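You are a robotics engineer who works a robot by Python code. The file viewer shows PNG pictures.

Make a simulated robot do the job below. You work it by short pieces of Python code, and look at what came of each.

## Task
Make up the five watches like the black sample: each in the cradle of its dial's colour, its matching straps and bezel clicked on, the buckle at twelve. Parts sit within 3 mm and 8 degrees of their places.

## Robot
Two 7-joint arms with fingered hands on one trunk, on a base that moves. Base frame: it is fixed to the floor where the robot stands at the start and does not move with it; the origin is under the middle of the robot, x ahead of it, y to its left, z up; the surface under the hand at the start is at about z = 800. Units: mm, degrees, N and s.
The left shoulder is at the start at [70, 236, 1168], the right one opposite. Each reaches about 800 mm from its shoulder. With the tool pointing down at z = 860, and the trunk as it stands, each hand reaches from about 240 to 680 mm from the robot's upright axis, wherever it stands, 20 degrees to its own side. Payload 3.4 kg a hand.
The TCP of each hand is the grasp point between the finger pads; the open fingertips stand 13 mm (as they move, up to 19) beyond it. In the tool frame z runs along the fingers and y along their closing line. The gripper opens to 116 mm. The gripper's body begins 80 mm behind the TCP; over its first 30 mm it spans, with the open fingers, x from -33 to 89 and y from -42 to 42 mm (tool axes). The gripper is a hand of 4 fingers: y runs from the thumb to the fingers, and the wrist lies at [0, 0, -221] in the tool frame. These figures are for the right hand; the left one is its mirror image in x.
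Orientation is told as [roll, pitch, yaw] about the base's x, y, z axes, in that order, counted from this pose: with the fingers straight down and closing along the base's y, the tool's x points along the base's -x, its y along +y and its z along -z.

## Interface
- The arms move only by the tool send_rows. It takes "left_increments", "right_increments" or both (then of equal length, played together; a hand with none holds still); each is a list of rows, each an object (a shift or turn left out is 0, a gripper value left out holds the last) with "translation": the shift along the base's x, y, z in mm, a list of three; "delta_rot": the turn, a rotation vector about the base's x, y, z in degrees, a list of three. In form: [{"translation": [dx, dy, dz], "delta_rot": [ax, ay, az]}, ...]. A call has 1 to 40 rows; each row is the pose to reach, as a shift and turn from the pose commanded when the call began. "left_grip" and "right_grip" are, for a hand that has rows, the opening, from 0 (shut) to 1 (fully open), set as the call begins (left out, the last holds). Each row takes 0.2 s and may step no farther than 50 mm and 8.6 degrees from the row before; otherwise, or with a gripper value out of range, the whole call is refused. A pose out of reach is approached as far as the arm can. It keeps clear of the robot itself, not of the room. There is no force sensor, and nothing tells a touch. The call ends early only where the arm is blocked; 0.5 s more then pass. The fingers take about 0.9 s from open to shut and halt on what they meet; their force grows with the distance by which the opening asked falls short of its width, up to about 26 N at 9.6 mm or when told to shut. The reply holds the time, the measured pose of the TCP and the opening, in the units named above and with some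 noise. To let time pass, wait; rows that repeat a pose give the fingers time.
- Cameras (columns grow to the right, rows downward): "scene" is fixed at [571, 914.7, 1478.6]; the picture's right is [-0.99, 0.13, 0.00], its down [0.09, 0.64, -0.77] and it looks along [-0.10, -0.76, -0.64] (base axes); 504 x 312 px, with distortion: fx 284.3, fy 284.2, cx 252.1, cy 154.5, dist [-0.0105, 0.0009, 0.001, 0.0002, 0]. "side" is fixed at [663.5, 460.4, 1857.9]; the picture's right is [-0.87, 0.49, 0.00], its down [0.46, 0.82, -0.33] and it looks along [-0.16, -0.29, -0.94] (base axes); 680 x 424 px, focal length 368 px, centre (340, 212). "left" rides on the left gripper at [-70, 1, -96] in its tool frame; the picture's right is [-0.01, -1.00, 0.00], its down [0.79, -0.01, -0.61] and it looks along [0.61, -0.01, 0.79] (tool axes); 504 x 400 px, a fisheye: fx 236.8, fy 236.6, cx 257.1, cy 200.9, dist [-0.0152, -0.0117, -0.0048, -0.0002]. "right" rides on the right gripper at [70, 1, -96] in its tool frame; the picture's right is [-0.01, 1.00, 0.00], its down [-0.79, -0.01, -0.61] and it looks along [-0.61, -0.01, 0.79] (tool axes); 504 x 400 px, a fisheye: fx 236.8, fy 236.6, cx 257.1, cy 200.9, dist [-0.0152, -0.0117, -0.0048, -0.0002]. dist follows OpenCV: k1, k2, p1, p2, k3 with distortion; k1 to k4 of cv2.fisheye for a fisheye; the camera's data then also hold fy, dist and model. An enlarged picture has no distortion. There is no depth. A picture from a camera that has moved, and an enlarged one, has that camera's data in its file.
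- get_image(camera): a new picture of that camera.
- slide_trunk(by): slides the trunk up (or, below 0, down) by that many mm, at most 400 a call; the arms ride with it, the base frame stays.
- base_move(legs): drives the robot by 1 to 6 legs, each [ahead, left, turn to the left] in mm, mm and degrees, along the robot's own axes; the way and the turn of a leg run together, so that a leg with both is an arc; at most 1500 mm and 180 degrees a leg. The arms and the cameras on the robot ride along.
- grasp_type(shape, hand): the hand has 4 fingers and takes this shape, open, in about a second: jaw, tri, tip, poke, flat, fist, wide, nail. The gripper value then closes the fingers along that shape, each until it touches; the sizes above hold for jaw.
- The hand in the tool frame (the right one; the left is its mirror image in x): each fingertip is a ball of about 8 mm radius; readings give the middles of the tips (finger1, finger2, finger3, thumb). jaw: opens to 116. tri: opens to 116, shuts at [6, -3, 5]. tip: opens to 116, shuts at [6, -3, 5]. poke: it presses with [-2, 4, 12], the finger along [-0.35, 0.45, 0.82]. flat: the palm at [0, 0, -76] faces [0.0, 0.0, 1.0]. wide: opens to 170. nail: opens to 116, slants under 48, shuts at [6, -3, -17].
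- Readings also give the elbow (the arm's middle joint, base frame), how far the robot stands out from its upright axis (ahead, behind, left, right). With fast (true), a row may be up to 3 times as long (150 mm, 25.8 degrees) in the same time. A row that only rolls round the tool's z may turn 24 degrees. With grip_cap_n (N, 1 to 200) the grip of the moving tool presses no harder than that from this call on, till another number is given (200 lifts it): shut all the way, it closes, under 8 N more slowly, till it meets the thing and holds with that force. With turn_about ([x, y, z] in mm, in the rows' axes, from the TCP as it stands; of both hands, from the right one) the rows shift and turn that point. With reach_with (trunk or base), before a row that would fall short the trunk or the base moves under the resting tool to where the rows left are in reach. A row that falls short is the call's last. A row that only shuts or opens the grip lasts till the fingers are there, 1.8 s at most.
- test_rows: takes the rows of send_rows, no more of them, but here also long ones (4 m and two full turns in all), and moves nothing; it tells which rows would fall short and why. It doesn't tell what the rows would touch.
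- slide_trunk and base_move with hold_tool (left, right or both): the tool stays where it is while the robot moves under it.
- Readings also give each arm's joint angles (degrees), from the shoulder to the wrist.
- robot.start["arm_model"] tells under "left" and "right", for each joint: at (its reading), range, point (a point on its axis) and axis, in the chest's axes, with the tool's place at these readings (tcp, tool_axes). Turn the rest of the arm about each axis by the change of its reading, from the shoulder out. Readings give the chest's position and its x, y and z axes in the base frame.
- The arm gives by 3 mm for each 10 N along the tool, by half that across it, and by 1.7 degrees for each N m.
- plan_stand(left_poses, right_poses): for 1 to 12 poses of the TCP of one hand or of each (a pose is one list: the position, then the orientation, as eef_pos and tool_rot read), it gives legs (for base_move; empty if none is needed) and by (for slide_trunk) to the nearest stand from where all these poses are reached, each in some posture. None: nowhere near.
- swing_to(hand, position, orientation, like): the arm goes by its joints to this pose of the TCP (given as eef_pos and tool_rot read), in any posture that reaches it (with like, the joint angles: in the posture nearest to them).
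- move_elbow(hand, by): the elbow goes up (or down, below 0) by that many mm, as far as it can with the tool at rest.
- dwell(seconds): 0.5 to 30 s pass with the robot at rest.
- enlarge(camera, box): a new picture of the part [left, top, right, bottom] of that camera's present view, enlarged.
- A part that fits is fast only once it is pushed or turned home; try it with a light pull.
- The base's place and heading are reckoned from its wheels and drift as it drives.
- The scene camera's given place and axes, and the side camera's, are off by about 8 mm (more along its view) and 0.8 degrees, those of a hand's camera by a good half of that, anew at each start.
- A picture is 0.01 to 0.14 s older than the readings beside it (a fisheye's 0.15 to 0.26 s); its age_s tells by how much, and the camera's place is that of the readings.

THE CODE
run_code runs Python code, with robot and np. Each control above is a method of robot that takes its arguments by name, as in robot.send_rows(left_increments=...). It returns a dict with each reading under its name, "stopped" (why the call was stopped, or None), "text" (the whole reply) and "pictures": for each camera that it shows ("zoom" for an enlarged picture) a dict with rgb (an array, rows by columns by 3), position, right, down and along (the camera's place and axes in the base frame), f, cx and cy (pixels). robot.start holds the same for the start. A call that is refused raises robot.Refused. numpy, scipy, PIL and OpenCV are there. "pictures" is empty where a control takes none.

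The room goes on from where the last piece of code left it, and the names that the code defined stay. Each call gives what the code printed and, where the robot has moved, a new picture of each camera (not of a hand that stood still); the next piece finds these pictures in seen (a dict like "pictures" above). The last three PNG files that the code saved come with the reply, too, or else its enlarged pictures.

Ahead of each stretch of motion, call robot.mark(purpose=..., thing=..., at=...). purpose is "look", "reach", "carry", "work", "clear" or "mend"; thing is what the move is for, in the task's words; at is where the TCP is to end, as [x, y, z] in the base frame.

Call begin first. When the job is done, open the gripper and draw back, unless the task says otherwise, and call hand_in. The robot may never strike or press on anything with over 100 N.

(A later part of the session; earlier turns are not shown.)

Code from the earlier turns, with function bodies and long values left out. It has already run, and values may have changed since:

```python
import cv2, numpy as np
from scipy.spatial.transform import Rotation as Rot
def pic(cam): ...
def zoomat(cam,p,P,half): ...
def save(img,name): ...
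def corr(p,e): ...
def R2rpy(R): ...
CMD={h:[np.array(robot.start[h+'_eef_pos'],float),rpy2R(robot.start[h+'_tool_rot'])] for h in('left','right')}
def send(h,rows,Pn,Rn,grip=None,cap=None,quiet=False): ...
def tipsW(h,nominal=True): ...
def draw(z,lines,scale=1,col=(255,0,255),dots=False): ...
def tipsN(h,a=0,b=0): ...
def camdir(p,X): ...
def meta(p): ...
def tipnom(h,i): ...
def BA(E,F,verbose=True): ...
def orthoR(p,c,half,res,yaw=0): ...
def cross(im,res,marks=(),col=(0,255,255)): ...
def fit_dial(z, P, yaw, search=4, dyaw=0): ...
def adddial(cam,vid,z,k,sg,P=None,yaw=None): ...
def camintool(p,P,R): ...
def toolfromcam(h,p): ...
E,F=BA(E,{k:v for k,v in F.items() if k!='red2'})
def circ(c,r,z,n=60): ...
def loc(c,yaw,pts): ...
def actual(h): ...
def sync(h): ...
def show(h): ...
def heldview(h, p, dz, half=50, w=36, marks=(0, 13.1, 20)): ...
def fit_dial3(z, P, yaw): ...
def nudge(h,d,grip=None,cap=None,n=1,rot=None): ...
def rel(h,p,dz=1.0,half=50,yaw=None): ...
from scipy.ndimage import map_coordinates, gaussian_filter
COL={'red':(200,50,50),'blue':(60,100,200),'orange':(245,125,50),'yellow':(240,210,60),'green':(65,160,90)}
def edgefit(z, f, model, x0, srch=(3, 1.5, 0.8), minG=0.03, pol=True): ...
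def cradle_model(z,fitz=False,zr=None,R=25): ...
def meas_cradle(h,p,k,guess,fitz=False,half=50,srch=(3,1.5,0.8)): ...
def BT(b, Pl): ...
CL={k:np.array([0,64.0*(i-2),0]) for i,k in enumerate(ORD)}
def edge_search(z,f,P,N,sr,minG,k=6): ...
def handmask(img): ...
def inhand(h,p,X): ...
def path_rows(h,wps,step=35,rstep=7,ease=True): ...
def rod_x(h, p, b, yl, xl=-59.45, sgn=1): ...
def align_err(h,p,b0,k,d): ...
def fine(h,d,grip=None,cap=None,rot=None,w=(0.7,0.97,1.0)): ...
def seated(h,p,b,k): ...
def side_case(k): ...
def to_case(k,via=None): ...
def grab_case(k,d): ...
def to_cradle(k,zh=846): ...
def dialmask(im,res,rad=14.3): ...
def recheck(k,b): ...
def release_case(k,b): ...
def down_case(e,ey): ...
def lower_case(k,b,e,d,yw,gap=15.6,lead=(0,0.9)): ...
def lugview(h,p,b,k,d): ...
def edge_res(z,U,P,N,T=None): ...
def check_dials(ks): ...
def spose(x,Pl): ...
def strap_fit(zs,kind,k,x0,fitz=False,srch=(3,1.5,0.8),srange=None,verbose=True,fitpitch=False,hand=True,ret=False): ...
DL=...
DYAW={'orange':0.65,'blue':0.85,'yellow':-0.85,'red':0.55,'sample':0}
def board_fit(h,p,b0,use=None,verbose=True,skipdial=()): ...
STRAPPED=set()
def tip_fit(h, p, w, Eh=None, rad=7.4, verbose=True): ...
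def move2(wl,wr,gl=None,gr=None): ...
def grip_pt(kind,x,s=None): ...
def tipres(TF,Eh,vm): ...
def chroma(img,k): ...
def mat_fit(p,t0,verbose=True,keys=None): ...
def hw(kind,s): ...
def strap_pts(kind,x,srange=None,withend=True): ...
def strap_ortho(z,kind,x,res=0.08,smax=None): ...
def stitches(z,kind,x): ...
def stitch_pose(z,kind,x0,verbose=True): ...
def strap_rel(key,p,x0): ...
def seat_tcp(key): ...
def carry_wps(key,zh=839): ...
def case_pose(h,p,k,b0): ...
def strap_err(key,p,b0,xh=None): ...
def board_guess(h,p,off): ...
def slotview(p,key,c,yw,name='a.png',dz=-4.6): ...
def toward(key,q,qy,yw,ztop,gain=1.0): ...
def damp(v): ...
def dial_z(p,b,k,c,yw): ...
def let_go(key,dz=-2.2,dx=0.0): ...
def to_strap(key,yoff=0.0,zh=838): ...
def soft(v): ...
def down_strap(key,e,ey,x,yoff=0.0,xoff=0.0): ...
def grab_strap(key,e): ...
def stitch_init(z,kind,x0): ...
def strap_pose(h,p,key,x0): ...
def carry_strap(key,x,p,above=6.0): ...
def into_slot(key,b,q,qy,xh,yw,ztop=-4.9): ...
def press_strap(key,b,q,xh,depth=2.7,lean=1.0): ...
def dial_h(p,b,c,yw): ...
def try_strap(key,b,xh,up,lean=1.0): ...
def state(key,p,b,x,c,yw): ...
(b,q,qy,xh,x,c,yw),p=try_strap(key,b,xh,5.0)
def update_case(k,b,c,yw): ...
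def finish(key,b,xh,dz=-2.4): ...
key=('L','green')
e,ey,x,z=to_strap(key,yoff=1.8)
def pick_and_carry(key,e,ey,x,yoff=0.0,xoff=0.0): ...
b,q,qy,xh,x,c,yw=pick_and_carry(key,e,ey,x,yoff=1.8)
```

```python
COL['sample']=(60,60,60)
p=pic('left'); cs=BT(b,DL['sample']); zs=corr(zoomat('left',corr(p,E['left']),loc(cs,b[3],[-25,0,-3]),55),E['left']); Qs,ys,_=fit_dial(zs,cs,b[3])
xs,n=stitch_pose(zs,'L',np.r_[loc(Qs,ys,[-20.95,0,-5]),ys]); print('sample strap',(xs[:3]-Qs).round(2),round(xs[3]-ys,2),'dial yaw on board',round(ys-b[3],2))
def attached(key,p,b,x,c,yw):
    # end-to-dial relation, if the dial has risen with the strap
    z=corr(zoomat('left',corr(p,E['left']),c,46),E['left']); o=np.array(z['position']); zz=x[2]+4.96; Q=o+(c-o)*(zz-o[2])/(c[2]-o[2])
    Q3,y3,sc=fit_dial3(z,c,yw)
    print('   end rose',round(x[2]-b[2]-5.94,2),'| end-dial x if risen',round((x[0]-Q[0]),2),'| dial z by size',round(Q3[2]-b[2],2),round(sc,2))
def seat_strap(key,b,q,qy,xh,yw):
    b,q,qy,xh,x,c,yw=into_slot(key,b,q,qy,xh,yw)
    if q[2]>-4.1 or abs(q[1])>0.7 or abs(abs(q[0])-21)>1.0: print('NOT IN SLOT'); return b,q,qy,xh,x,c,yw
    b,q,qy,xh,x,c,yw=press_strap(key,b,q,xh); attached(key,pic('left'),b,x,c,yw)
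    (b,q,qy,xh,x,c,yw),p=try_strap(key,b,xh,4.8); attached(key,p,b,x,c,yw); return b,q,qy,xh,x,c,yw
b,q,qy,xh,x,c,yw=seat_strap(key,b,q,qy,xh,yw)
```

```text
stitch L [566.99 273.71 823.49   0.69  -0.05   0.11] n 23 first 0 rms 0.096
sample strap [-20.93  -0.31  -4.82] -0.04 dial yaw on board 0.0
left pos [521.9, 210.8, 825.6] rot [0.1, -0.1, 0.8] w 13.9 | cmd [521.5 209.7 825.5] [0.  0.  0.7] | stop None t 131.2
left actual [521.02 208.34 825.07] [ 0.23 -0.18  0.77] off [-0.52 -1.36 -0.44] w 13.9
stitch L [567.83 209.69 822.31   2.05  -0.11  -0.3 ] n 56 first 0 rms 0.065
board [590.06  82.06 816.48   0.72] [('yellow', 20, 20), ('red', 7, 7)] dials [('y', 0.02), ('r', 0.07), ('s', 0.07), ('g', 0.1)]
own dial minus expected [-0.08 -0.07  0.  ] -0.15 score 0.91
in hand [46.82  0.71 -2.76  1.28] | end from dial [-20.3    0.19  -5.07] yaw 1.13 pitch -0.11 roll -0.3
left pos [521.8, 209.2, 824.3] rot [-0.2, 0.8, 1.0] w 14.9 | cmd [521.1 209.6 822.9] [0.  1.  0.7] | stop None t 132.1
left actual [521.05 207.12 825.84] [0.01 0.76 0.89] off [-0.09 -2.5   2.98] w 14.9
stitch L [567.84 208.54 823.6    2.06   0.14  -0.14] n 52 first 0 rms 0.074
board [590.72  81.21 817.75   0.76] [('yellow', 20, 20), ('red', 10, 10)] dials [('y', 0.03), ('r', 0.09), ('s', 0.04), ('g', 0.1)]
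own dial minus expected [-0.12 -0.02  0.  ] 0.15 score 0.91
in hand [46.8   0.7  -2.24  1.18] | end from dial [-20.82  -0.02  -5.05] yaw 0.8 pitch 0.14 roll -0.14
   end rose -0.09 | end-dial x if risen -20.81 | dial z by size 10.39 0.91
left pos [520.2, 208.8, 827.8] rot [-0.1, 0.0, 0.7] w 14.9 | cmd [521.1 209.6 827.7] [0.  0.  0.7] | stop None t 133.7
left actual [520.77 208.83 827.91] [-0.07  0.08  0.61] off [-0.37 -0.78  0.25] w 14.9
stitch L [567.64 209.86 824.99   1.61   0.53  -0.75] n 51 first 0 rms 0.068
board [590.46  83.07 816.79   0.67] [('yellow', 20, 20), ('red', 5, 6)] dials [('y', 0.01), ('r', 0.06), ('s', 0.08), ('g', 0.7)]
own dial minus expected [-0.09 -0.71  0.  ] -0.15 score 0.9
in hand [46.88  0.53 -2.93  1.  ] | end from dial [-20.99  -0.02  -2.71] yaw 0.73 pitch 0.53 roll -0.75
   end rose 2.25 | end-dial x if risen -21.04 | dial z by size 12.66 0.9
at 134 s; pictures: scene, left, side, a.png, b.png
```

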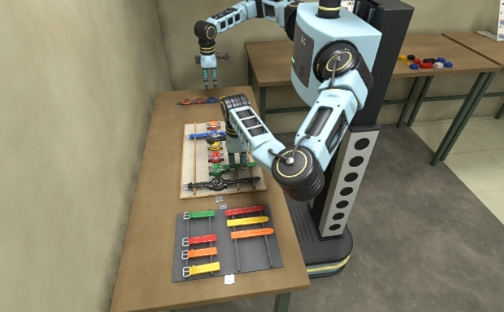

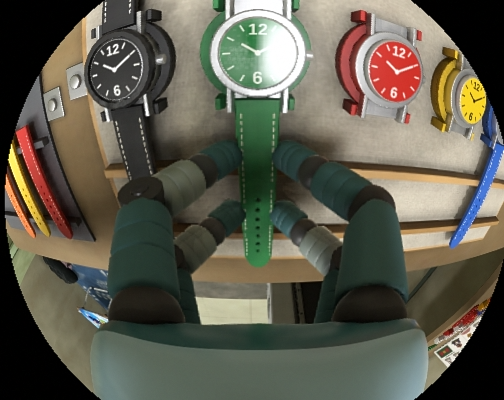

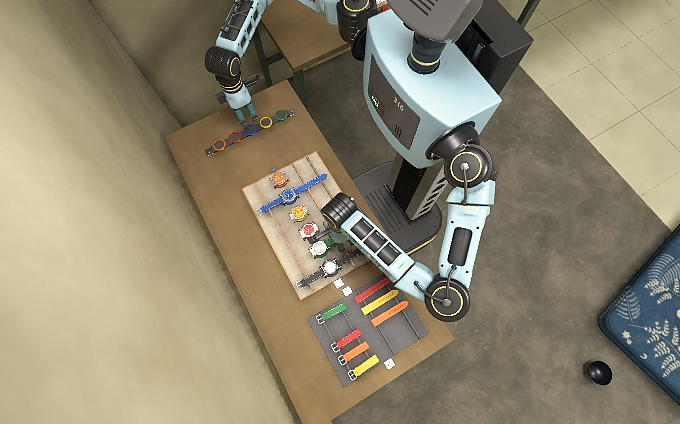

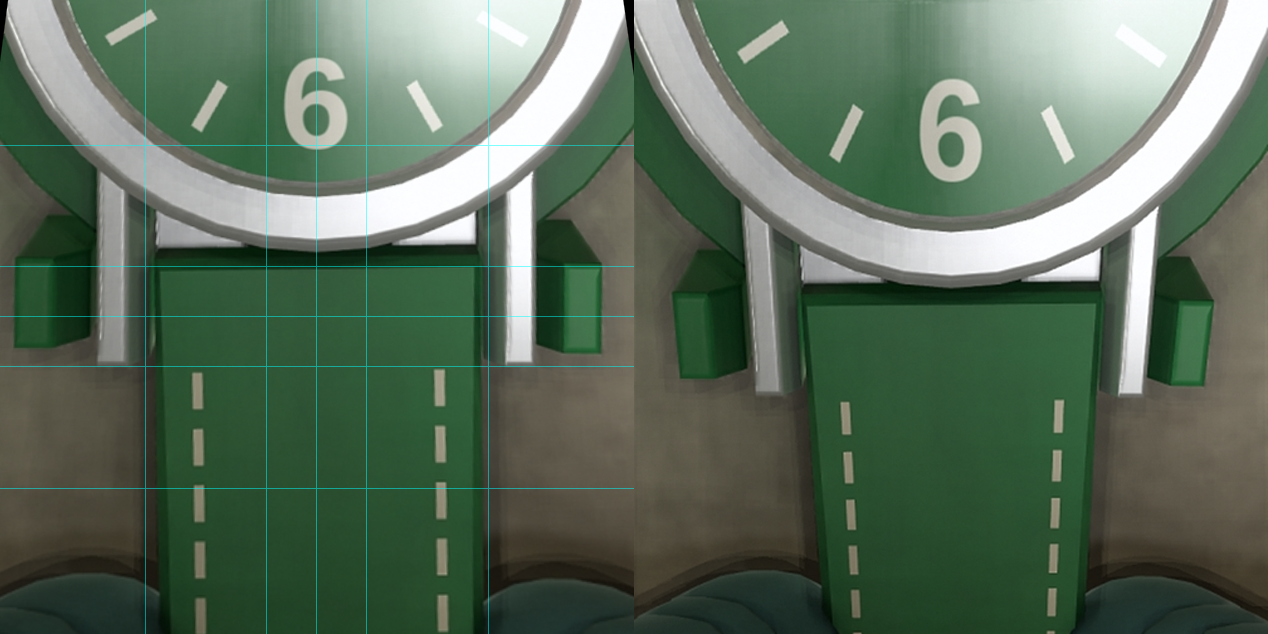

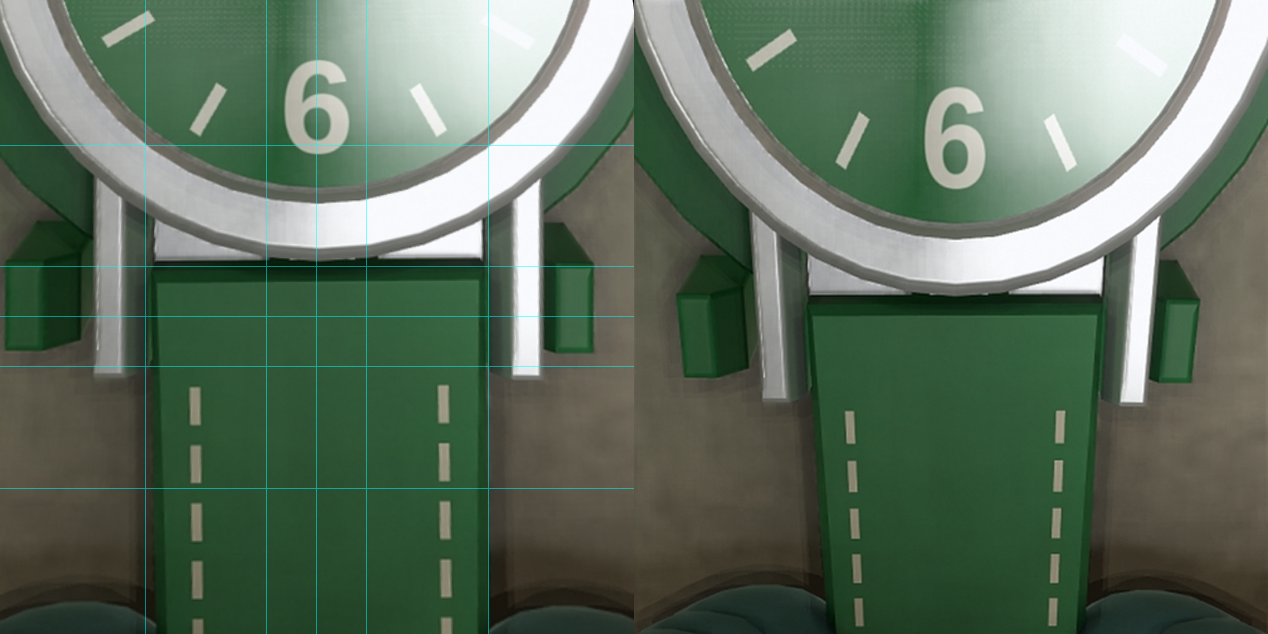

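```python
def set_back(key,b,c,x,xh):
    k=key[1]; sg=1 if key[0]=='S' else -1; q=Rot.from_euler('z',-b[3],degrees=True).apply(x[:3]-BT(b,CL[k])); rise=q[2]-5.94
    v=np.array([-(q[0]-sg*20.95)*0.6,-(q[1]-sg*20.95*np.radians(x[3]-b[3]-0.73))*0.8,0])
    P=CMD['left'][0]; dz=-(rise+1.0)
    rows=[{'translation':(v*a+[0,0,dz*f]).tolist()} for a,f in((0.9,0.3),(1,0.85),(1,1))]
    robot.mark(purpose='clear',thing=key[1]+(' buckle' if key[0]=='S' else ' long')+' strap',at=[float(t) for t in P+[0,0,30]])
    r=send('left',rows,P+rows[-1]['translation'],CMD['left'][1]); p=pic('left'); out=strap_err(key,p,b,xh); attached(key,p,out[0],out[4],out[5],out[6]); return out
def open_up(key,b,xh):
    r=nudge('left',[0,0,0],grip=24,n=1); p=pic('left'); b,q,qy,xh,x,c,yw=strap_err(key,p,b,xh); attached(key,p,b,x,c,yw); update_case(key[1],b,c,yw); STRAPPED.add(key[1]); slotview(p,key,c,yw)
b,q,qy,xh,x,c,yw=set_back(key,b,c,x,xh)
if x[2]-b[2]-5.94<0.9: open_up(key,b,xh)
```

```text
left pos [520.9, 211.5, 824.9] rot [-0.1, -0.1, 0.7] w 14.9 | cmd [521.4 210.3 824.4] [0.  0.  0.7] | stop None t 134.5
stitch L [567.4  210.46 823.02   1.58  -0.01  -0.47] n 50 first 0 rms 0.047
board [590.25  82.19 816.96   0.73] [('yellow', 20, 20), ('red', 10, 11)] dials [('y', 0.03), ('r', 0.04), ('s', 0.02), ('g', 0.72)]
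own dial minus expected [-0.02  0.73  0.  ] -0.35 score 0.91
in hand [46.88  0.46 -2.37  0.93] | end from dial [-20.96  -0.04  -4.84] yaw 0.86 pitch -0.01 roll -0.47
   end rose 0.12 | end-dial x if risen -20.96 | dial z by size 10.73 0.91
left pos [521.6, 210.5, 824.3] rot [-0.1, 0.0, 0.7] w 23.7 | cmd [521.4 210.3 824.4] [0.  0.  0.7] | stop None t 135.5
stitch L [567.85 209.88 823.27   1.64  -0.1   -0.07] n 56 first 0 rms 0.02
board [590.65  81.66 817.4    0.71] [('yellow', 20, 20), ('red', 11, 11)] dials [('y', 0.03), ('r', 0.09), ('s', 0.04), ('g', 0.71)]
own dial minus expected [-0.02  0.71  0.  ] -0.15 score 0.9
in hand [46.93  0.72 -1.23  1.  ] | end from dial [-20.96   0.01  -5.04] yaw 0.73 pitch -0.1 roll -0.07
   end rose -0.08 | end-dial x if risen -20.95 | dial z by size 10.49 0.91
green dial now [ -0.26 128.56  10.9 ] 0.2
at 136 s; pictures: scene, left, side, a.png
```

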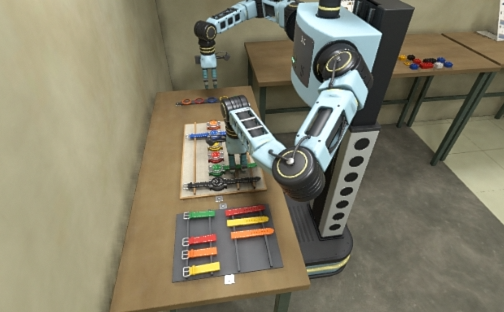

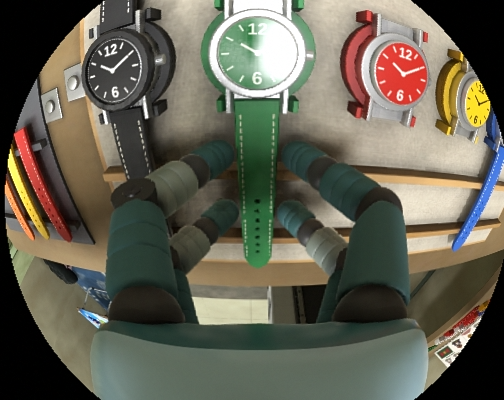

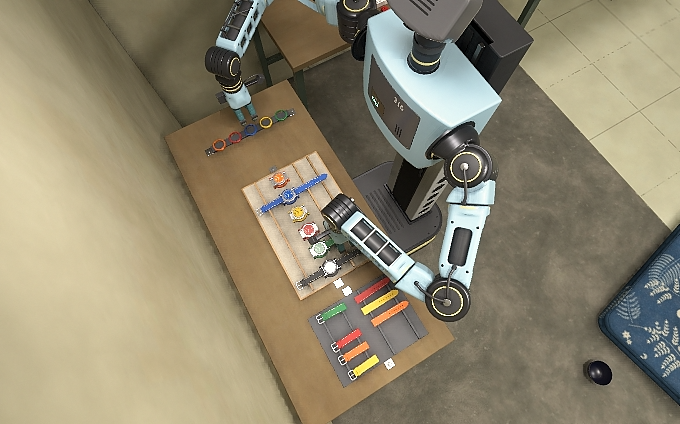

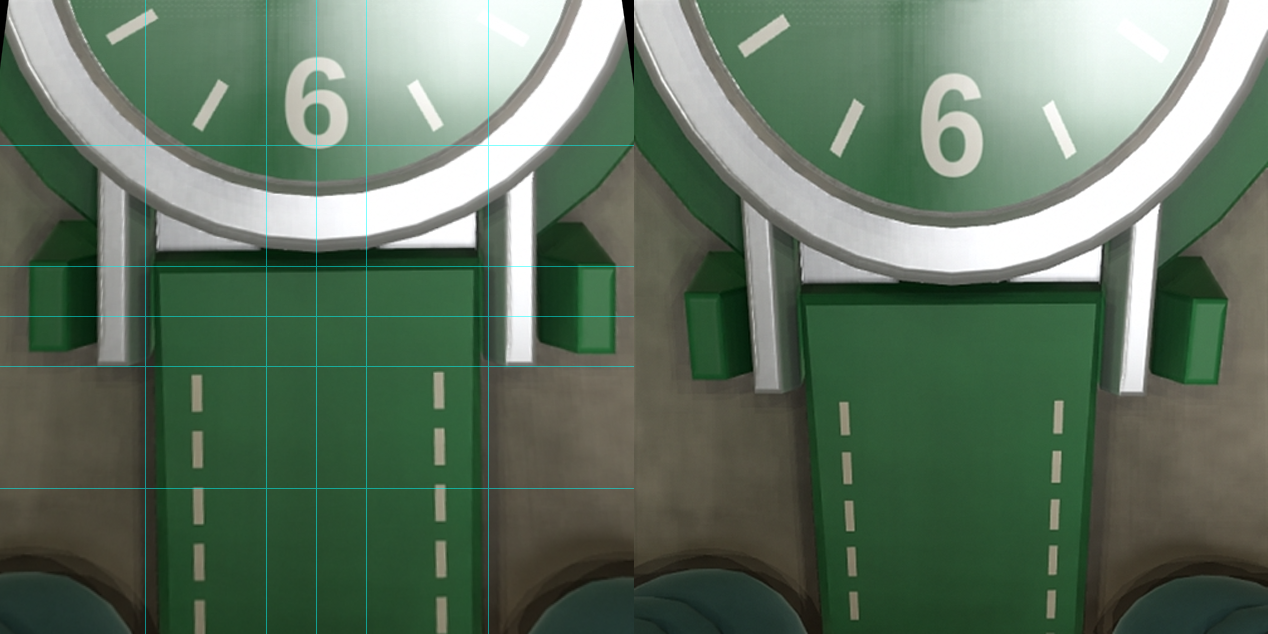

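```python
OFFM=np.array([-1.2,-2.5,0])
key=('S','green'); e,ey,x,z=to_strap(key)
if np.hypot(*e[:2])<3: b,q,qy,xh,x,c,yw=pick_and_carry(key,e,ey,x,xoff=-0.2)
```

```text
left pos [648.8, 389.2, 838.6] rot [0.0, -0.1, 1.2] w 23.6 | cmd [648.  388.1 838. ] [0. 0. 1.] | stop None t 138.4
left actual [647.55 387.43 838.14] [ 0.04 -0.13  1.18] off [-0.4  -0.66  0.14] w 23.6
stitch S [602.59 385.85 816.69  -1.59  -0.04   0.01] n 28 first 0 rms 0.015
grip point minus TCP [  0.03  -2.83 -21.43] yaw -2.77
left pos [647.8, 387.9, 818.8] rot [-0.1, 0.0, -0.9] w 23.6 | cmd [647.9 386.2 819.6] [ 0.   0.  -0.9] | stop None t 139.7
left actual [646.67 385.21 820.52] [ 0.04  0.02 -0.86] off [-1.21 -0.96  0.94] w 23.6
stitch S [602.14 385.09 817.56  -1.18  -0.04   0.02] n 28 first 0 rms 0.013
grip point minus TCP [ 0.47 -1.05 -2.93] yaw -0.31
left pos [647.6, 385.8, 818.4] rot [-0.1, 0.0, -0.9] w 15.5 | cmd [647.9 385.5 819.6] [ 0.   0.  -0.9] | stop None t 140.6
[[-18.7, 16.3, 5.4], [18.4, 15.0, 4.8], [18.8, -16.0, 4.9], [-18.9, -15.9, 4.7]]
stitch S [601.94 384.18 816.34  -0.2    0.07   0.02] n 28 first 0 rms 0.016
grip point minus TCP [ 0.28 -0.27 -2.41] yaw 0.74
left pos [655.2, 213.3, 831.0] rot [-0.3, 0.1, 0.8] w 15.5 | cmd [654.5 213.4 831. ] [0.  0.  0.8] | stop None t 143.5
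left actual [653.7  212.89 830.97] [-0.21  0.13  0.62] off [-0.83 -0.52  0.01] w 15.5
stitch S [608.98 211.39 828.8    1.34   0.21  -0.09] n 28 first 0 rms 0.015
board [582.76  82.83 807.59   2.76] [('red', 3, 4), ('green', 3, 5)] dials [('g', 0.01)]
own dial minus expected [0.03 0.02 0.  ] -2.15 score 0.78
in hand [-44.73  -1.02  -2.17   0.72] | end from dial [32.65 -0.32 10.32] yaw 0.53 pitch 0.21 roll -0.09
at 144 s; pictures: scene, left, side, c.png, a.png
```

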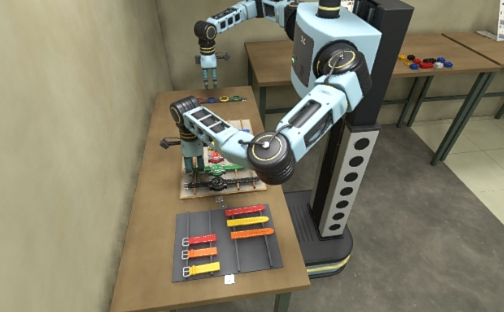

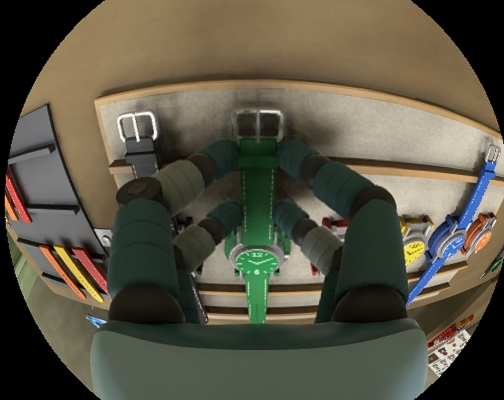

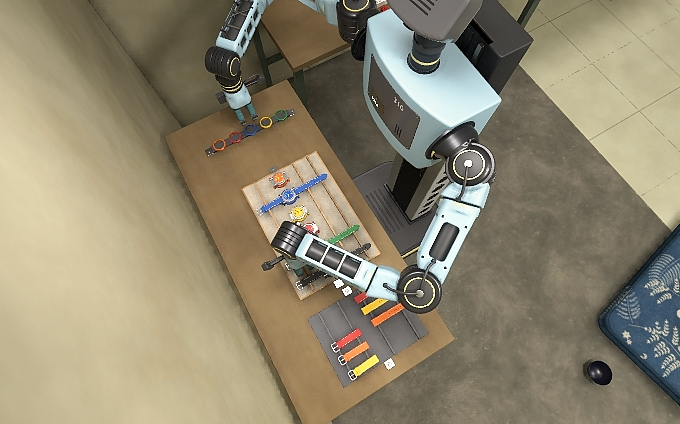

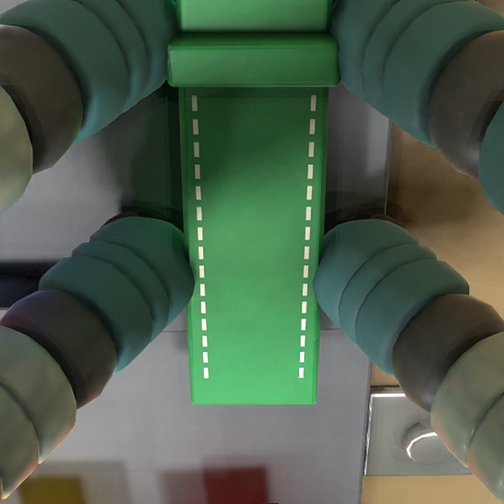

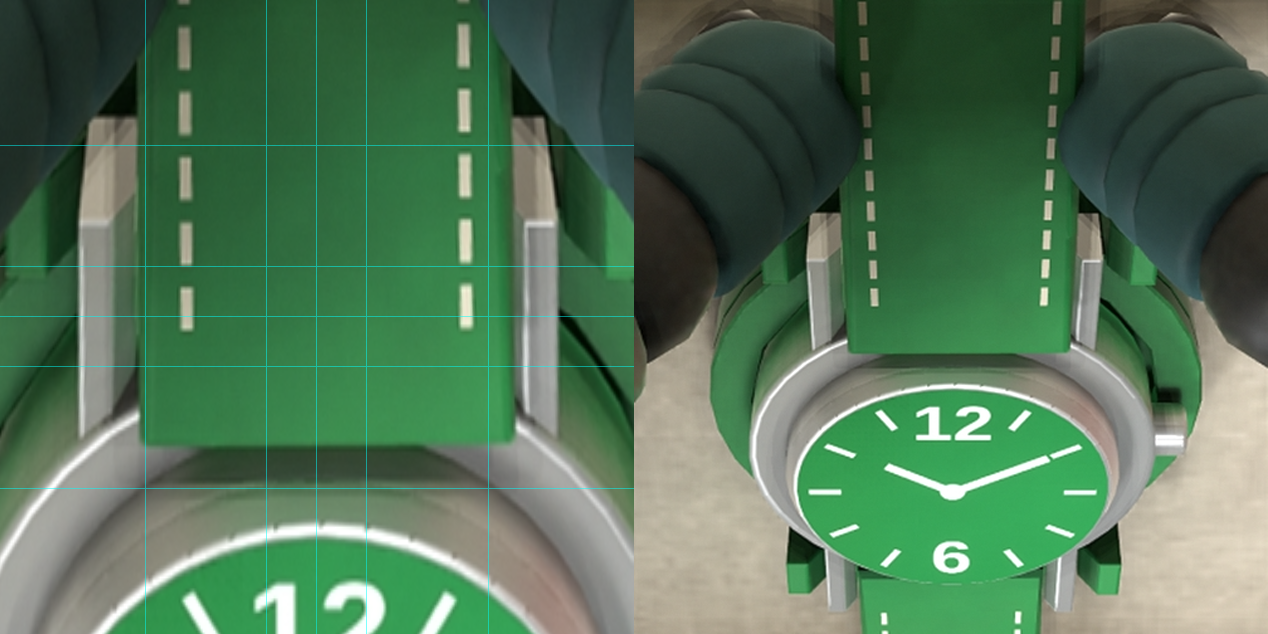

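```python
def dial_abs(p,c0,yw0,h='left'):
    z=corr(zoomat(h,corr(p,E[h]),c0,44),E[h]); Q,y,sc=fit_dial(z,c0,yw0,search=5); Q,y,sc=fit_dial3(z,Q,y); Q,y,sc=fit_dial3(z,Q,y); o=np.array(z['position'])
    return o+(Q-o)*(Q[2]+0.5-o[2])/(Q[2]-o[2]),y,sc
RODS=[(68.6,'C'),(-64.3,'A'),(-114.3,'B')]   # far top edges, seen from +x
def rod_obs(p,b,k):
    out=[]
    for xl,nm in RODS:
        yl=CL[k][1]; c=BT(b,[xl,yl,2.9]); z=corr(zoomat('left',corr(p,E['left']),c,100 if nm=='C' else 50),E['left']); g=z['rgb'].astype(np.float32)
        f=gaussian_filter((g[...,0]-g[...,2])/(g.sum(-1)+20),0.8); ys=np.r_[np.arange(-62,-44,1.),np.arange(44,62,1.)] if nm=='C' else np.r_[np.arange(-30,-15,1.),np.arange(15,30,1.)]
        Pl=np.array([[xl,yl+v,2.9] for v in ys]); N=np.tile([-1.,0,0],(len(Pl),1)); U,ok=edge_search(z,f,BT(b,Pl),N,5,0.02,k=10)
        r=-edge_res(z,U[ok],BT(b,Pl[ok]),N[ok]); o=np.array(z['position'])
        out.append((np.median(r) if len(r) else np.nan,(o[0]-c[0])/(o[2]-c[2]),len(r),np.median(np.abs(r-np.median(r))) if len(r) else 9))
    return np.array(out)
RODREF={}
def case_pose_S(p,k,b0,free=False):
    c,yw,sc=dial_abs(p,BT(b0,DL[k]),b0[3]+DYAW[k]); b=np.r_[0,0,0,yw-DYAW[k]]; b[:3]=c-BT(b,DL[k]); ro=rod_obs(p,b,k)
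    print('dial score',round(sc,2),'rods',ro[:,0].round(2),ro[:,2],ro[:,3].round(2))
    if free:   # the board from the rods alone
        m=np.isfinite(ro[:,0])&np.isfinite(RODREF[k][:,0]); sol=np.linalg.lstsq(np.c_[np.ones(3),-ro[:,1]][m],(ro[:,0]-RODREF[k][:,0])[m],rcond=None)[0]; b[0]+=sol[0]; b[2]+=sol[1]; print('board from rods: dx,dz',sol.round(2))
    else: RODREF[k]=ro
    return b,c,yw
FREE=[False]
def strap_err(key,p,b0,xh=None):
    kind,k=key; sg=1 if kind=='S' else -1; P,R=toolfromcam('left',p); yh=R2rpy(R)[2]
    x,z=strap_pose('left',p,key,np.r_[loc(P,yh,xh[:3]),yh+xh[3]]); xh=np.r_[inhand('left',p,x[:3]),x[3]-yh]
    b,c,yw=case_pose('left',p,k,b0) if kind=='L' else case_pose_S(p,k,b0,FREE[0]); q=Rot.from_euler('z',-yw,degrees=True).apply(x[:3]-c)
    print('in hand',xh.round(2),'| end from dial',q.round(2),'yaw',round(x[3]-yw,2),'pitch',round(x[4],2),'roll',round(x[5],2))
    return b,q,x[3]-yw,xh,x,c,yw
p=pic('left'); b,q,qy,xh,x,c,yw=strap_err(key,p,board_guess('left',p,np.array([-2.5,-3,-0.7])),xh); print(b); slotview(p,key,c,yw)
```

```text
stitch S [609.   211.39 828.81   1.35   0.19  -0.09] n 28 first 0 rms 0.015
dial score 1.0 rods [2.3  2.42 3.51] [14. 30. 30.] [1.09 0.   0.03]
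in hand [-44.71  -1.02  -2.16   0.73] | end from dial [20.02 -0.48  0.77] yaw 0.47 pitch 0.19 roll -0.09
[590.757  83.013 817.145   0.68 ]
at 144 s; pictures: a.png
```

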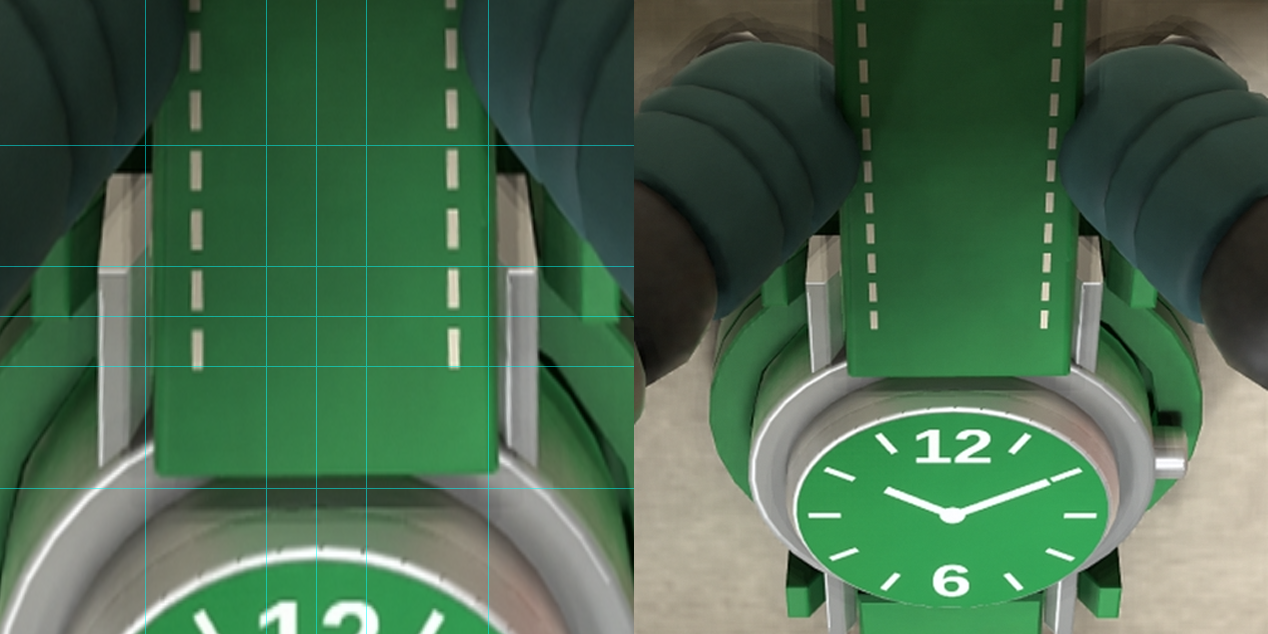

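```python
RODS=[(69.5,'C'),(-61.9,'A'),(-110.8,'B')]
def rod_obs(p,b,k):
    out=[]
    for xl,nm in RODS:
        yl=CL[k][1]; c=BT(b,[xl,yl,2.9]); z=corr(zoomat('left',corr(p,E['left']),c,165 if nm=='C' else 50),E['left']); g=z['rgb'].astype(np.float32)
        f=gaussian_filter((g[...,0]-g[...,2])/(g.sum(-1)+20),0.6); ys=np.r_[np.arange(44,53,.5),np.arange(77,90,.5)] if nm=='C' else np.arange(15,30,1.); ys=np.r_[ys,-ys]; ys=ys[(yl+ys>-158)&(yl+ys<218)]
        Pl=np.array([[xl,yl+v,2.9] for v in ys]); N=np.tile([-1.,0,0],(len(Pl),1)); U,ok=edge_search(z,f,BT(b,Pl),N,4.5,0.015,k=10)
        r=-edge_res(z,U[ok],BT(b,Pl[ok]),N[ok]); o=np.array(z['position'])
        out.append((np.median(r) if len(r) else np.nan,(o[0]-c[0])/(o[2]-c[2]),len(r),np.median(np.abs(r-np.median(r))) if len(r) else 9))
    return np.array(out)
b,q,qy,xh,x,c,yw=strap_err(key,p,b,xh)
def attached(key,p,b,x,c,yw):
    if key[0]=='S': print('   end rose',round(x[2]-b[2]-5.94,2),'| dial rose',round(c[2]-b[2]-10.9,2)); 
    z=corr(zoomat('left',corr(p,E['left']),c,46),E['left']); o=np.array(z['position']); zz=x[2]+4.96; Q=o+(c-o)*(zz-o[2])/(c[2]-o[2])
    Q3,y3,sc=fit_dial3(z,c,yw)
    print('   end rose',round(x[2]-b[2]-5.94,2),'| end-dial x if risen',round((x[0]-Q[0]),2),'| dial z by size',round(Q3[2]-b[2],2),round(sc,2))
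def seat_strap(key,b,q,qy,xh,yw,up=3.8):
    FREE[0]=False
    b,q,qy,xh,x,c,yw=into_slot(key,b,q,qy,xh,yw)
    if q[2]>-4.0 or abs(q[1])>0.7 or abs(abs(q[0])-21)>1.0: print('NOT IN SLOT'); return b,q,qy,xh,x,c,yw
    b,q,qy,xh,x,c,yw=press_strap(key,b,q,xh); attached(key,pic('left'),b,x,c,yw); FREE[0]=True
    (b,q,qy,xh,x,c,yw),p=try_strap(key,b,xh,up); attached(key,p,b,x,c,yw); return b,q,qy,xh,x,c,yw
if RODREF['green'][0,3]<0.4: b,q,qy,xh,x,c,yw=seat_strap(key,b,q,qy,xh,yw,up=4.1)
```

```text
stitch S [609.01 211.39 828.82   1.35   0.18  -0.11] n 28 first 0 rms 0.014
dial score 1.0 rods [-0.15  0.15  0.18] [35. 30. 30.] [0.05 0.03 0.03]
in hand [-44.71  -1.02  -2.15   0.73] | end from dial [19.7  -0.41  0.45] yaw 0.47 pitch 0.18 roll -0.11
left pos [656.1, 213.2, 824.3] rot [-0.2, 0.1, 0.8] w 15.5 | cmd [655.3 213.7 825.6] [0.  0.  0.8] | stop None t 144.8
left actual [654.6  212.44 824.84] [-0.16  0.19  0.65] off [-0.74 -1.23 -0.77] w 15.5
stitch S [609.93 211.29 823.     1.1    0.47  -0.53] n 28 first 0 rms 0.017
  end edge seen at -1.8
dial score 1.0 rods [ 0.05  0.2  -0.03] [45. 30. 30.] [0.05 0.   0.03]
in hand [-44.69  -0.65  -1.84   0.45] | end from dial [20.34  0.22 -5.01] yaw 0.07 pitch 0.47 roll -0.53
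left pos [656.6, 213.1, 825.3] rot [0.1, -0.7, 0.7] w 16.5 | cmd [655.7 213.6 822.9] [-0.  -1.   0.8] | stop None t 145.9
left actual [654.58 213.36 824.3 ] [ 0.2  -0.58  0.56] off [-1.16 -0.2   1.39] w 16.5
stitch S [609.74 212.22 822.92   1.23   0.28  -0.16] n 28 first 0 rms 0.021
  end edge seen at -2.05
dial score 1.0 rods [-0.8  -0.25  0.85] [26. 30. 30.] [0.05 0.05 0.58]
in hand [-44.86  -0.7   -1.38   0.68] | end from dial [19.63  0.07 -5.99] yaw 0.35 pitch 0.28 roll -0.16
   end rose -1.03 | dial rose -0.0
   end rose -1.03 | end-dial x if risen 21.08 | dial z by size 10.3 1.0
left pos [655.4, 212.8, 825.9] rot [0.3, -0.1, 0.8] w 16.5 | cmd [655.7 213.6 827. ] [0.  0.  0.8] | stop None t 146.8
left actual [655.84 211.3  826.43] [ 0.32 -0.14  0.69] off [ 0.09 -2.25 -0.58] w 16.5
stitch S [611.06 209.84 824.23   1.57  -0.42  -0.58] n 28 first 0 rms 0.057
  end edge seen at -1.9
dial score 0.99 rods [0.6  0.15 0.  ] [47. 30. 30.] [0.1  0.05 0.05]
board from rods: dx,dz [2.27 1.21]
in hand [-44.79  -0.93  -2.2    0.88] | end from dial [21.5   0.05 -4.23] yaw 0.84 pitch -0.42 roll -0.58
   end rose -0.48 | dial rose -1.21
   end rose -0.48 | end-dial x if risen 20.49 | dial z by size 9.3 0.99
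at 147 s; pictures: scene, left, side, a.png, b.png
```

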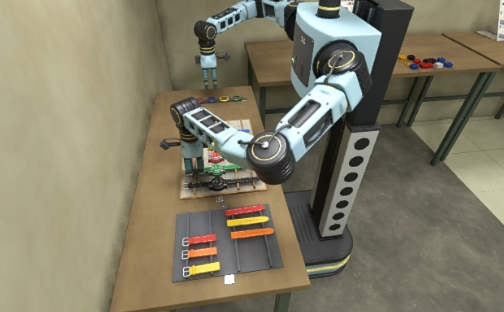

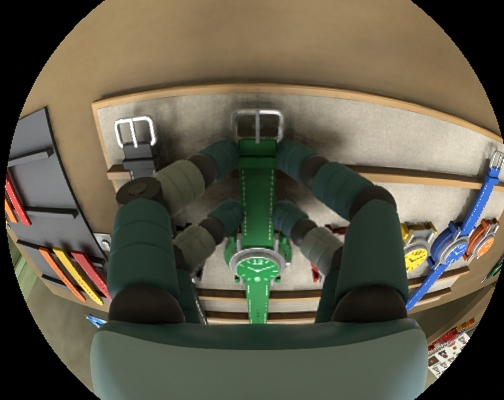

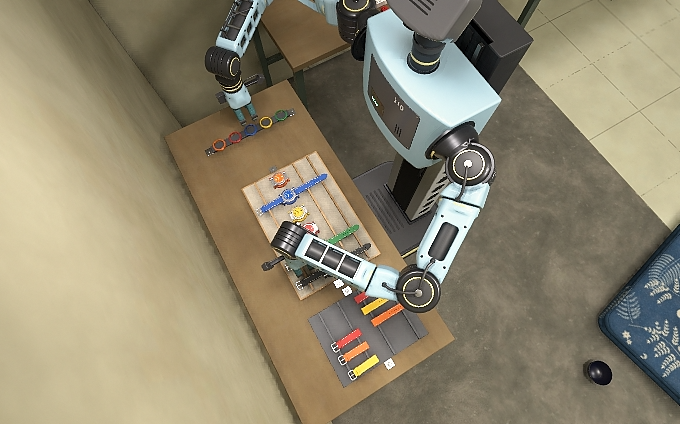

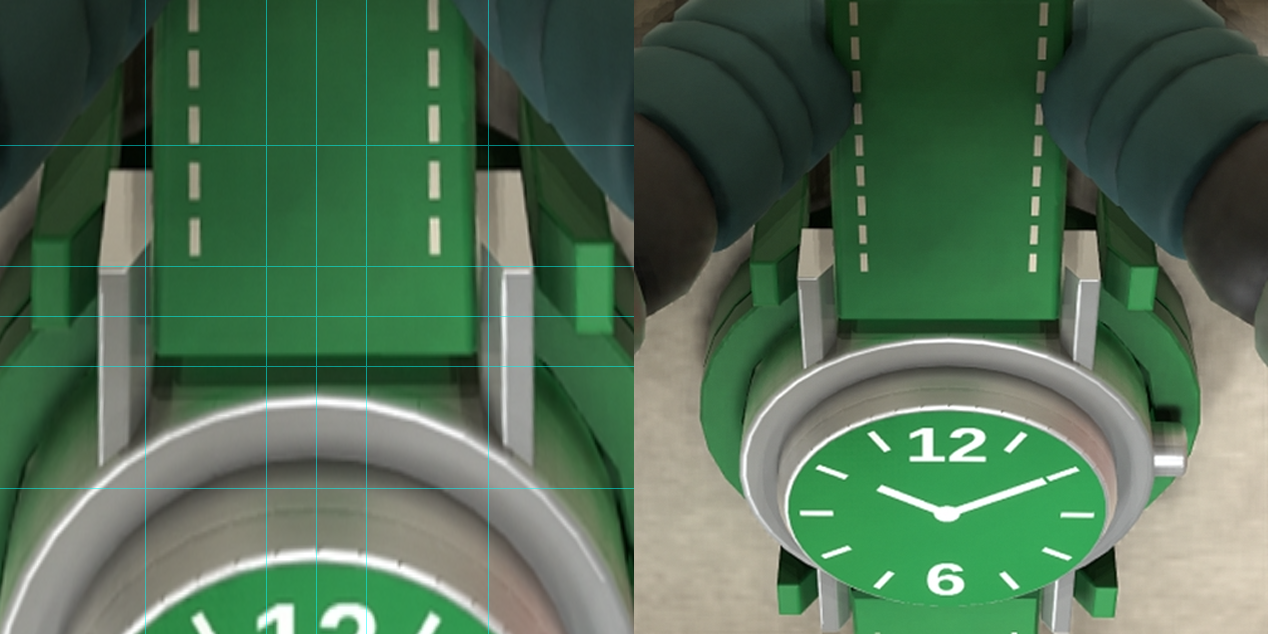

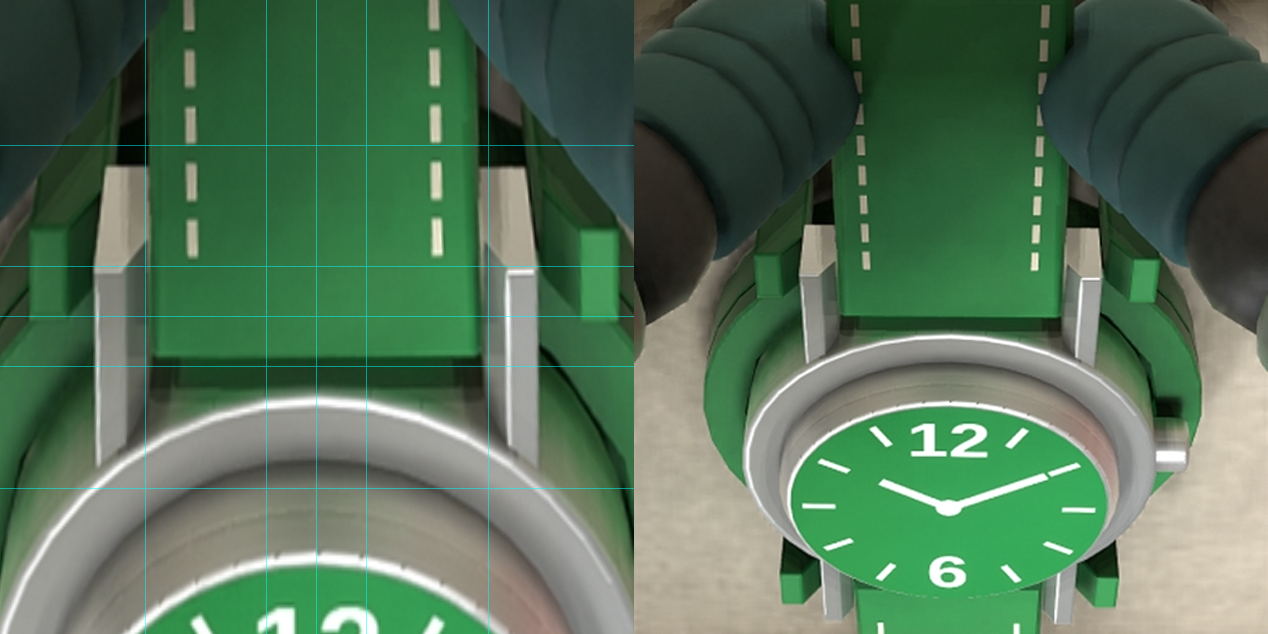

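```python
RODREF['green'][:,0]=[-0.05,0.18,0.08]
def case_pose_S(p,k,b0,free=False):
    c,yw,sc=dial_abs(p,BT(b0,DL[k]),b0[3]+DYAW[k]); b=np.r_[0,0,0,yw-DYAW[k]]; b[:3]=c-BT(b,DL[k]); ro=rod_obs(p,b,k)
    if k not in RODREF: RODREF[k]=ro; print('dial score',round(sc,2),'rods',ro[:,0].round(2),ro[:,2],ro[:,3].round(2)); return b,c,yw
    m=np.isfinite(ro[:,0])&(ro[:,3]<0.4); sol=np.linalg.lstsq(np.c_[np.ones(3),-ro[:,1]][m],(ro[:,0]-RODREF[k][:,0])[m],rcond=None)[0]; b[0]+=sol[0]; b[2]+=sol[1]
    o=np.array(corr(p,E['left'])['position']); c=o+(c-o)*(b[2]+10.9-o[2])/(c[2]-o[2])
    print('board from rods',sol.round(2),m.astype(int),'| dial, if seated, at x',round(c[0]-BT(b,CL[k])[0],2)); return b,c,yw
def attached(key,p,b,x,c,yw):
    o=np.array(corr(p,E['left'])['position']); sg=1 if key[0]=='S' else -1; zz=x[2]+4.96+sg*21*np.radians(x[4]); Q=o+(c-o)*(zz-o[2])/(c[2]-o[2]); rise=x[2]-b[2]-5.94
    if key[0]=='S': print('   end rose',round(rise,2),'| gap if the case came along',round(x[0]-Q[0],2),'| gap if it stayed',round(x[0]-c[0],2))
    else:
        z=corr(zoomat('left',corr(p,E['left']),c,46),E['left']); Q3,y3,sc=fit_dial3(z,c,yw); print('   end rose',round(rise,2),'| dial rose',round(Q3[2]-b[2]-10.45,2),round(sc,2))
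p=pic('left'); b,q,qy,xh,x,c,yw=strap_err(key,p,b,xh); attached(key,p,b,x,c,yw)
(b,q,qy,xh,x,c,yw),p=try_strap(key,b,xh,1.1,lean=0); attached(key,p,b,x,c,yw)
```

```text
stitch S [610.96 209.87 824.06   1.55  -0.39  -0.54] n 28 first 0 rms 0.058
  end edge seen at -1.95
board from rods [0.64 0.19] [1 1 1] | dial, if seated, at x -0.64
in hand [-44.89  -0.89  -2.37   0.86] | end from dial [20.89  0.15 -4.84] yaw 0.82 pitch -0.39 roll -0.54
   end rose 0.12 | gap if the case came along 20.92 | gap if it stayed 20.89
left pos [656.2, 214.1, 828.5] rot [0.4, -0.2, 0.8] w 16.5 | cmd [655.7 213.6 828.1] [0.  0.  0.8] | stop None t 147.7
left actual [654.48 213.95 828.2 ] [ 0.34 -0.16  0.76] off [-1.26  0.39  0.08] w 16.5
stitch S [609.68 212.36 825.63   1.75  -0.82  -0.36] n 28 first 0 rms 0.065
  end edge seen at -1.9
board from rods [ 1.74 -0.03] [1 1 1] | dial, if seated, at x -2.05
in hand [-44.83  -1.    -2.57   0.99] | end from dial [22.97  0.11 -3.09] yaw 0.67 pitch -0.82 roll -0.36
   end rose 1.87 | gap if the case came along 20.78 | gap if it stayed 22.96
at 148 s; pictures: scene, side, b.png
```

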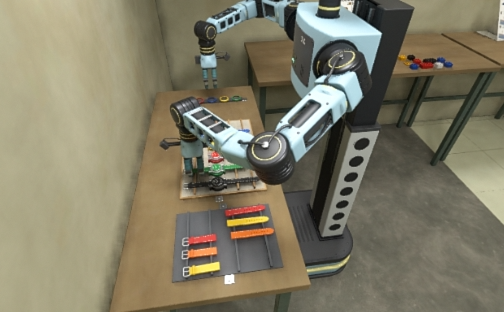

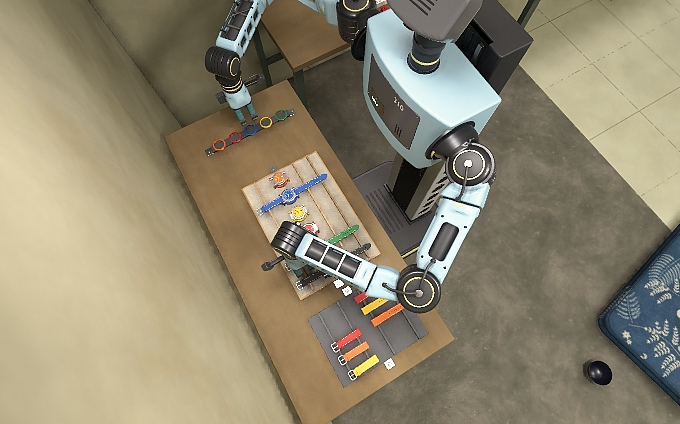

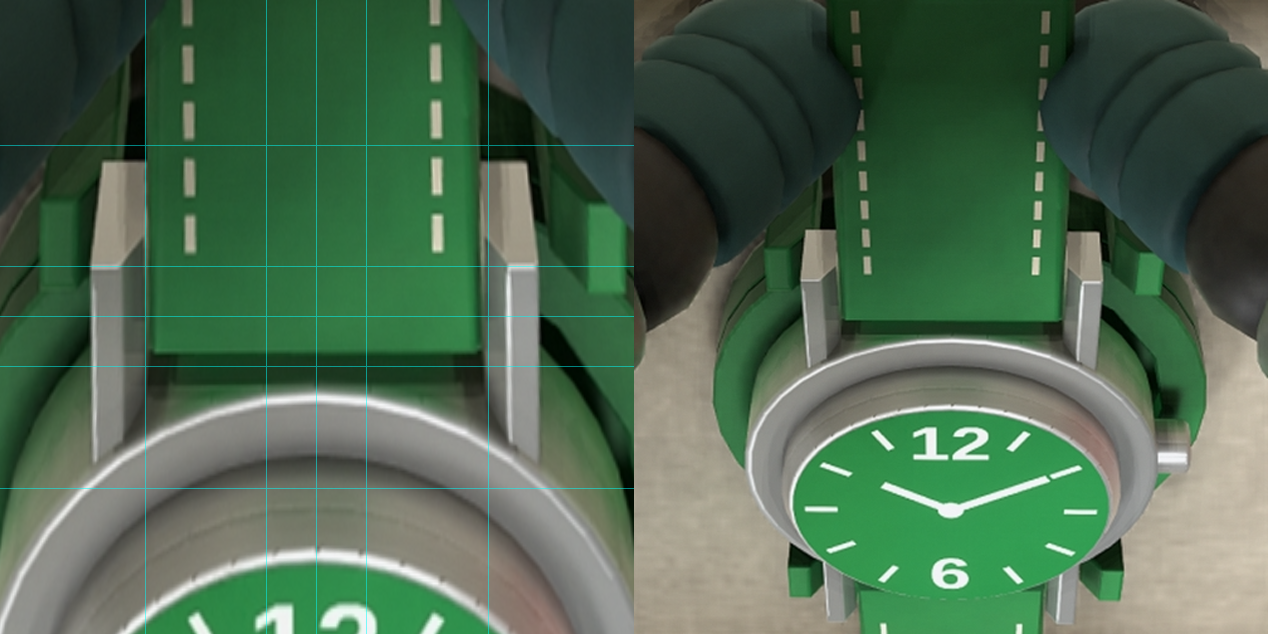

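```python
def cup_y(p,b,k,h='left'):
    z=corr(zoomat(h,corr(p,E[h]),BT(b,CL[k]),48),E[h]); f=gaussian_filter(chroma(z['rgb'],k),0.8); o=np.array(z['position']); c=BT(b,CL[k]); out=[]
    for sy in(-1,1):
        a=np.radians(np.arange(-28,29,2.)); N=np.stack([np.sin(a),sy*np.cos(a),0*a],1); near=((o-c-25*N)*N).sum(1)>0; Pl=CL[k]+25*N; Pl[near,2]-=8
        U,ok=edge_search(z,f,BT(b,Pl),N,2.5,0.2); r=edge_res(z,U[ok],BT(b,Pl[ok]),N[ok]); out.append((sy*np.median(r) if ok.sum()>2 else np.nan,int(ok.sum())))
    return np.nanmean([a for a,_ in out]),out
_cps=case_pose_S
def case_pose_S(p,k,b0,free=False):
    b,c,yw=_cps(p,k,b0); dy,o=cup_y(p,b,k)
    if np.isfinite(dy): b[1]+=dy
    print('dial y in cup',round((c-BT(b,CL[k]))[1],2),np.round(o,2).tolist()); return b,c,yw
def set_back(key,b,c,x,xh):
    k=key[1]; sg=1 if key[0]=='S' else -1; q=Rot.from_euler('z',-b[3],degrees=True).apply(x[:3]-BT(b,CL[k])); rise=q[2]-5.94
    v=np.array([-(q[0]-sg*20.95)*0.5,-(q[1]-sg*20.95*np.radians(x[3]-b[3]-0.73))*0.55,0])
    P=CMD['left'][0]; dz=-(rise+0.9)
    rows=[{'translation':(v*a+[0,0,dz*f]).tolist()} for a,f in((0.9,0.3),(1,0.85),(1,1))]
    robot.mark(purpose='clear',thing=key[1]+(' buckle' if key[0]=='S' else ' long')+' strap',at=[float(t) for t in P+[0,0,30]])
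    r=send('left',rows,P+rows[-1]['translation'],CMD['left'][1]); p=pic('left'); out=strap_err(key,p,b,xh); attached(key,p,out[0],out[4],out[5],out[6]); return out
p=pic('left'); b,q,qy,xh,x,c,yw=strap_err(key,p,b,xh)
b,q,qy,xh,x,c,yw=set_back(key,b,c,x,xh)
if x[2]-b[2]-5.94<0.9: open_up(key,b,xh)
```

```text
stitch S [609.7  212.35 825.65   1.75  -0.85  -0.39] n 28 first 0 rms 0.063
  end edge seen at -1.9
board from rods [1.72 0.01] [1 1 1] | dial, if seated, at x -1.98
dial y in cup 0.78 [[0.18, 22.0], [-0.63, 20.0]]
in hand [-44.8   -1.    -2.55   0.99] | end from dial [22.93  0.04 -3.11] yaw 0.52 pitch -0.85 roll -0.39
left pos [654.9, 213.8, 825.6] rot [0.3, -0.2, 0.6] w 16.5 | cmd [655.7 213.  825.4] [0.  0.  0.8] | stop None t 148.6
stitch S [610.52 210.88 824.39   1.53  -0.36  -0.28] n 28 first 0 rms 0.051
  end edge seen at -2.0
board from rods [1.08 0.41] [1 1 1] | dial, if seated, at x -0.77
dial y in cup 0.37 [[0.6, 17.0], [-0.2, 23.0]]
in hand [-44.8   -0.92  -2.13   0.88] | end from dial [21.08  0.03 -4.54] yaw 0.6 pitch -0.36 roll -0.28
   end rose 0.42 | gap if the case came along 20.67 | gap if it stayed 21.08
left pos [655.1, 213.7, 825.7] rot [0.3, -0.2, 0.6] w 23.1 | cmd [655.7 213.  825.4] [0.  0.  0.8] | stop None t 149.7
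stitch S [610.57 210.93 824.22   1.33  -0.01  -0.04] n 28 first 0 rms 0.013
  end edge seen at -1.85
board from rods [-0.31  0.16] [1 1 1] | dial, if seated, at x 0.27
dial y in cup 0.38 [[0.55, 19.0], [-0.2, 24.0]]
in hand [-44.95  -0.77  -2.49   0.7 ] | end from dial [19.96  0.04 -5.61] yaw 0.4 pitch -0.01 roll -0.04
   end rose -0.65 | gap if the case came along 20.88 | gap if it stayed 19.96
green dial now [  0.27 128.38  10.9 ] 0.2
at 150 s; pictures: scene, left, side, a.png
```

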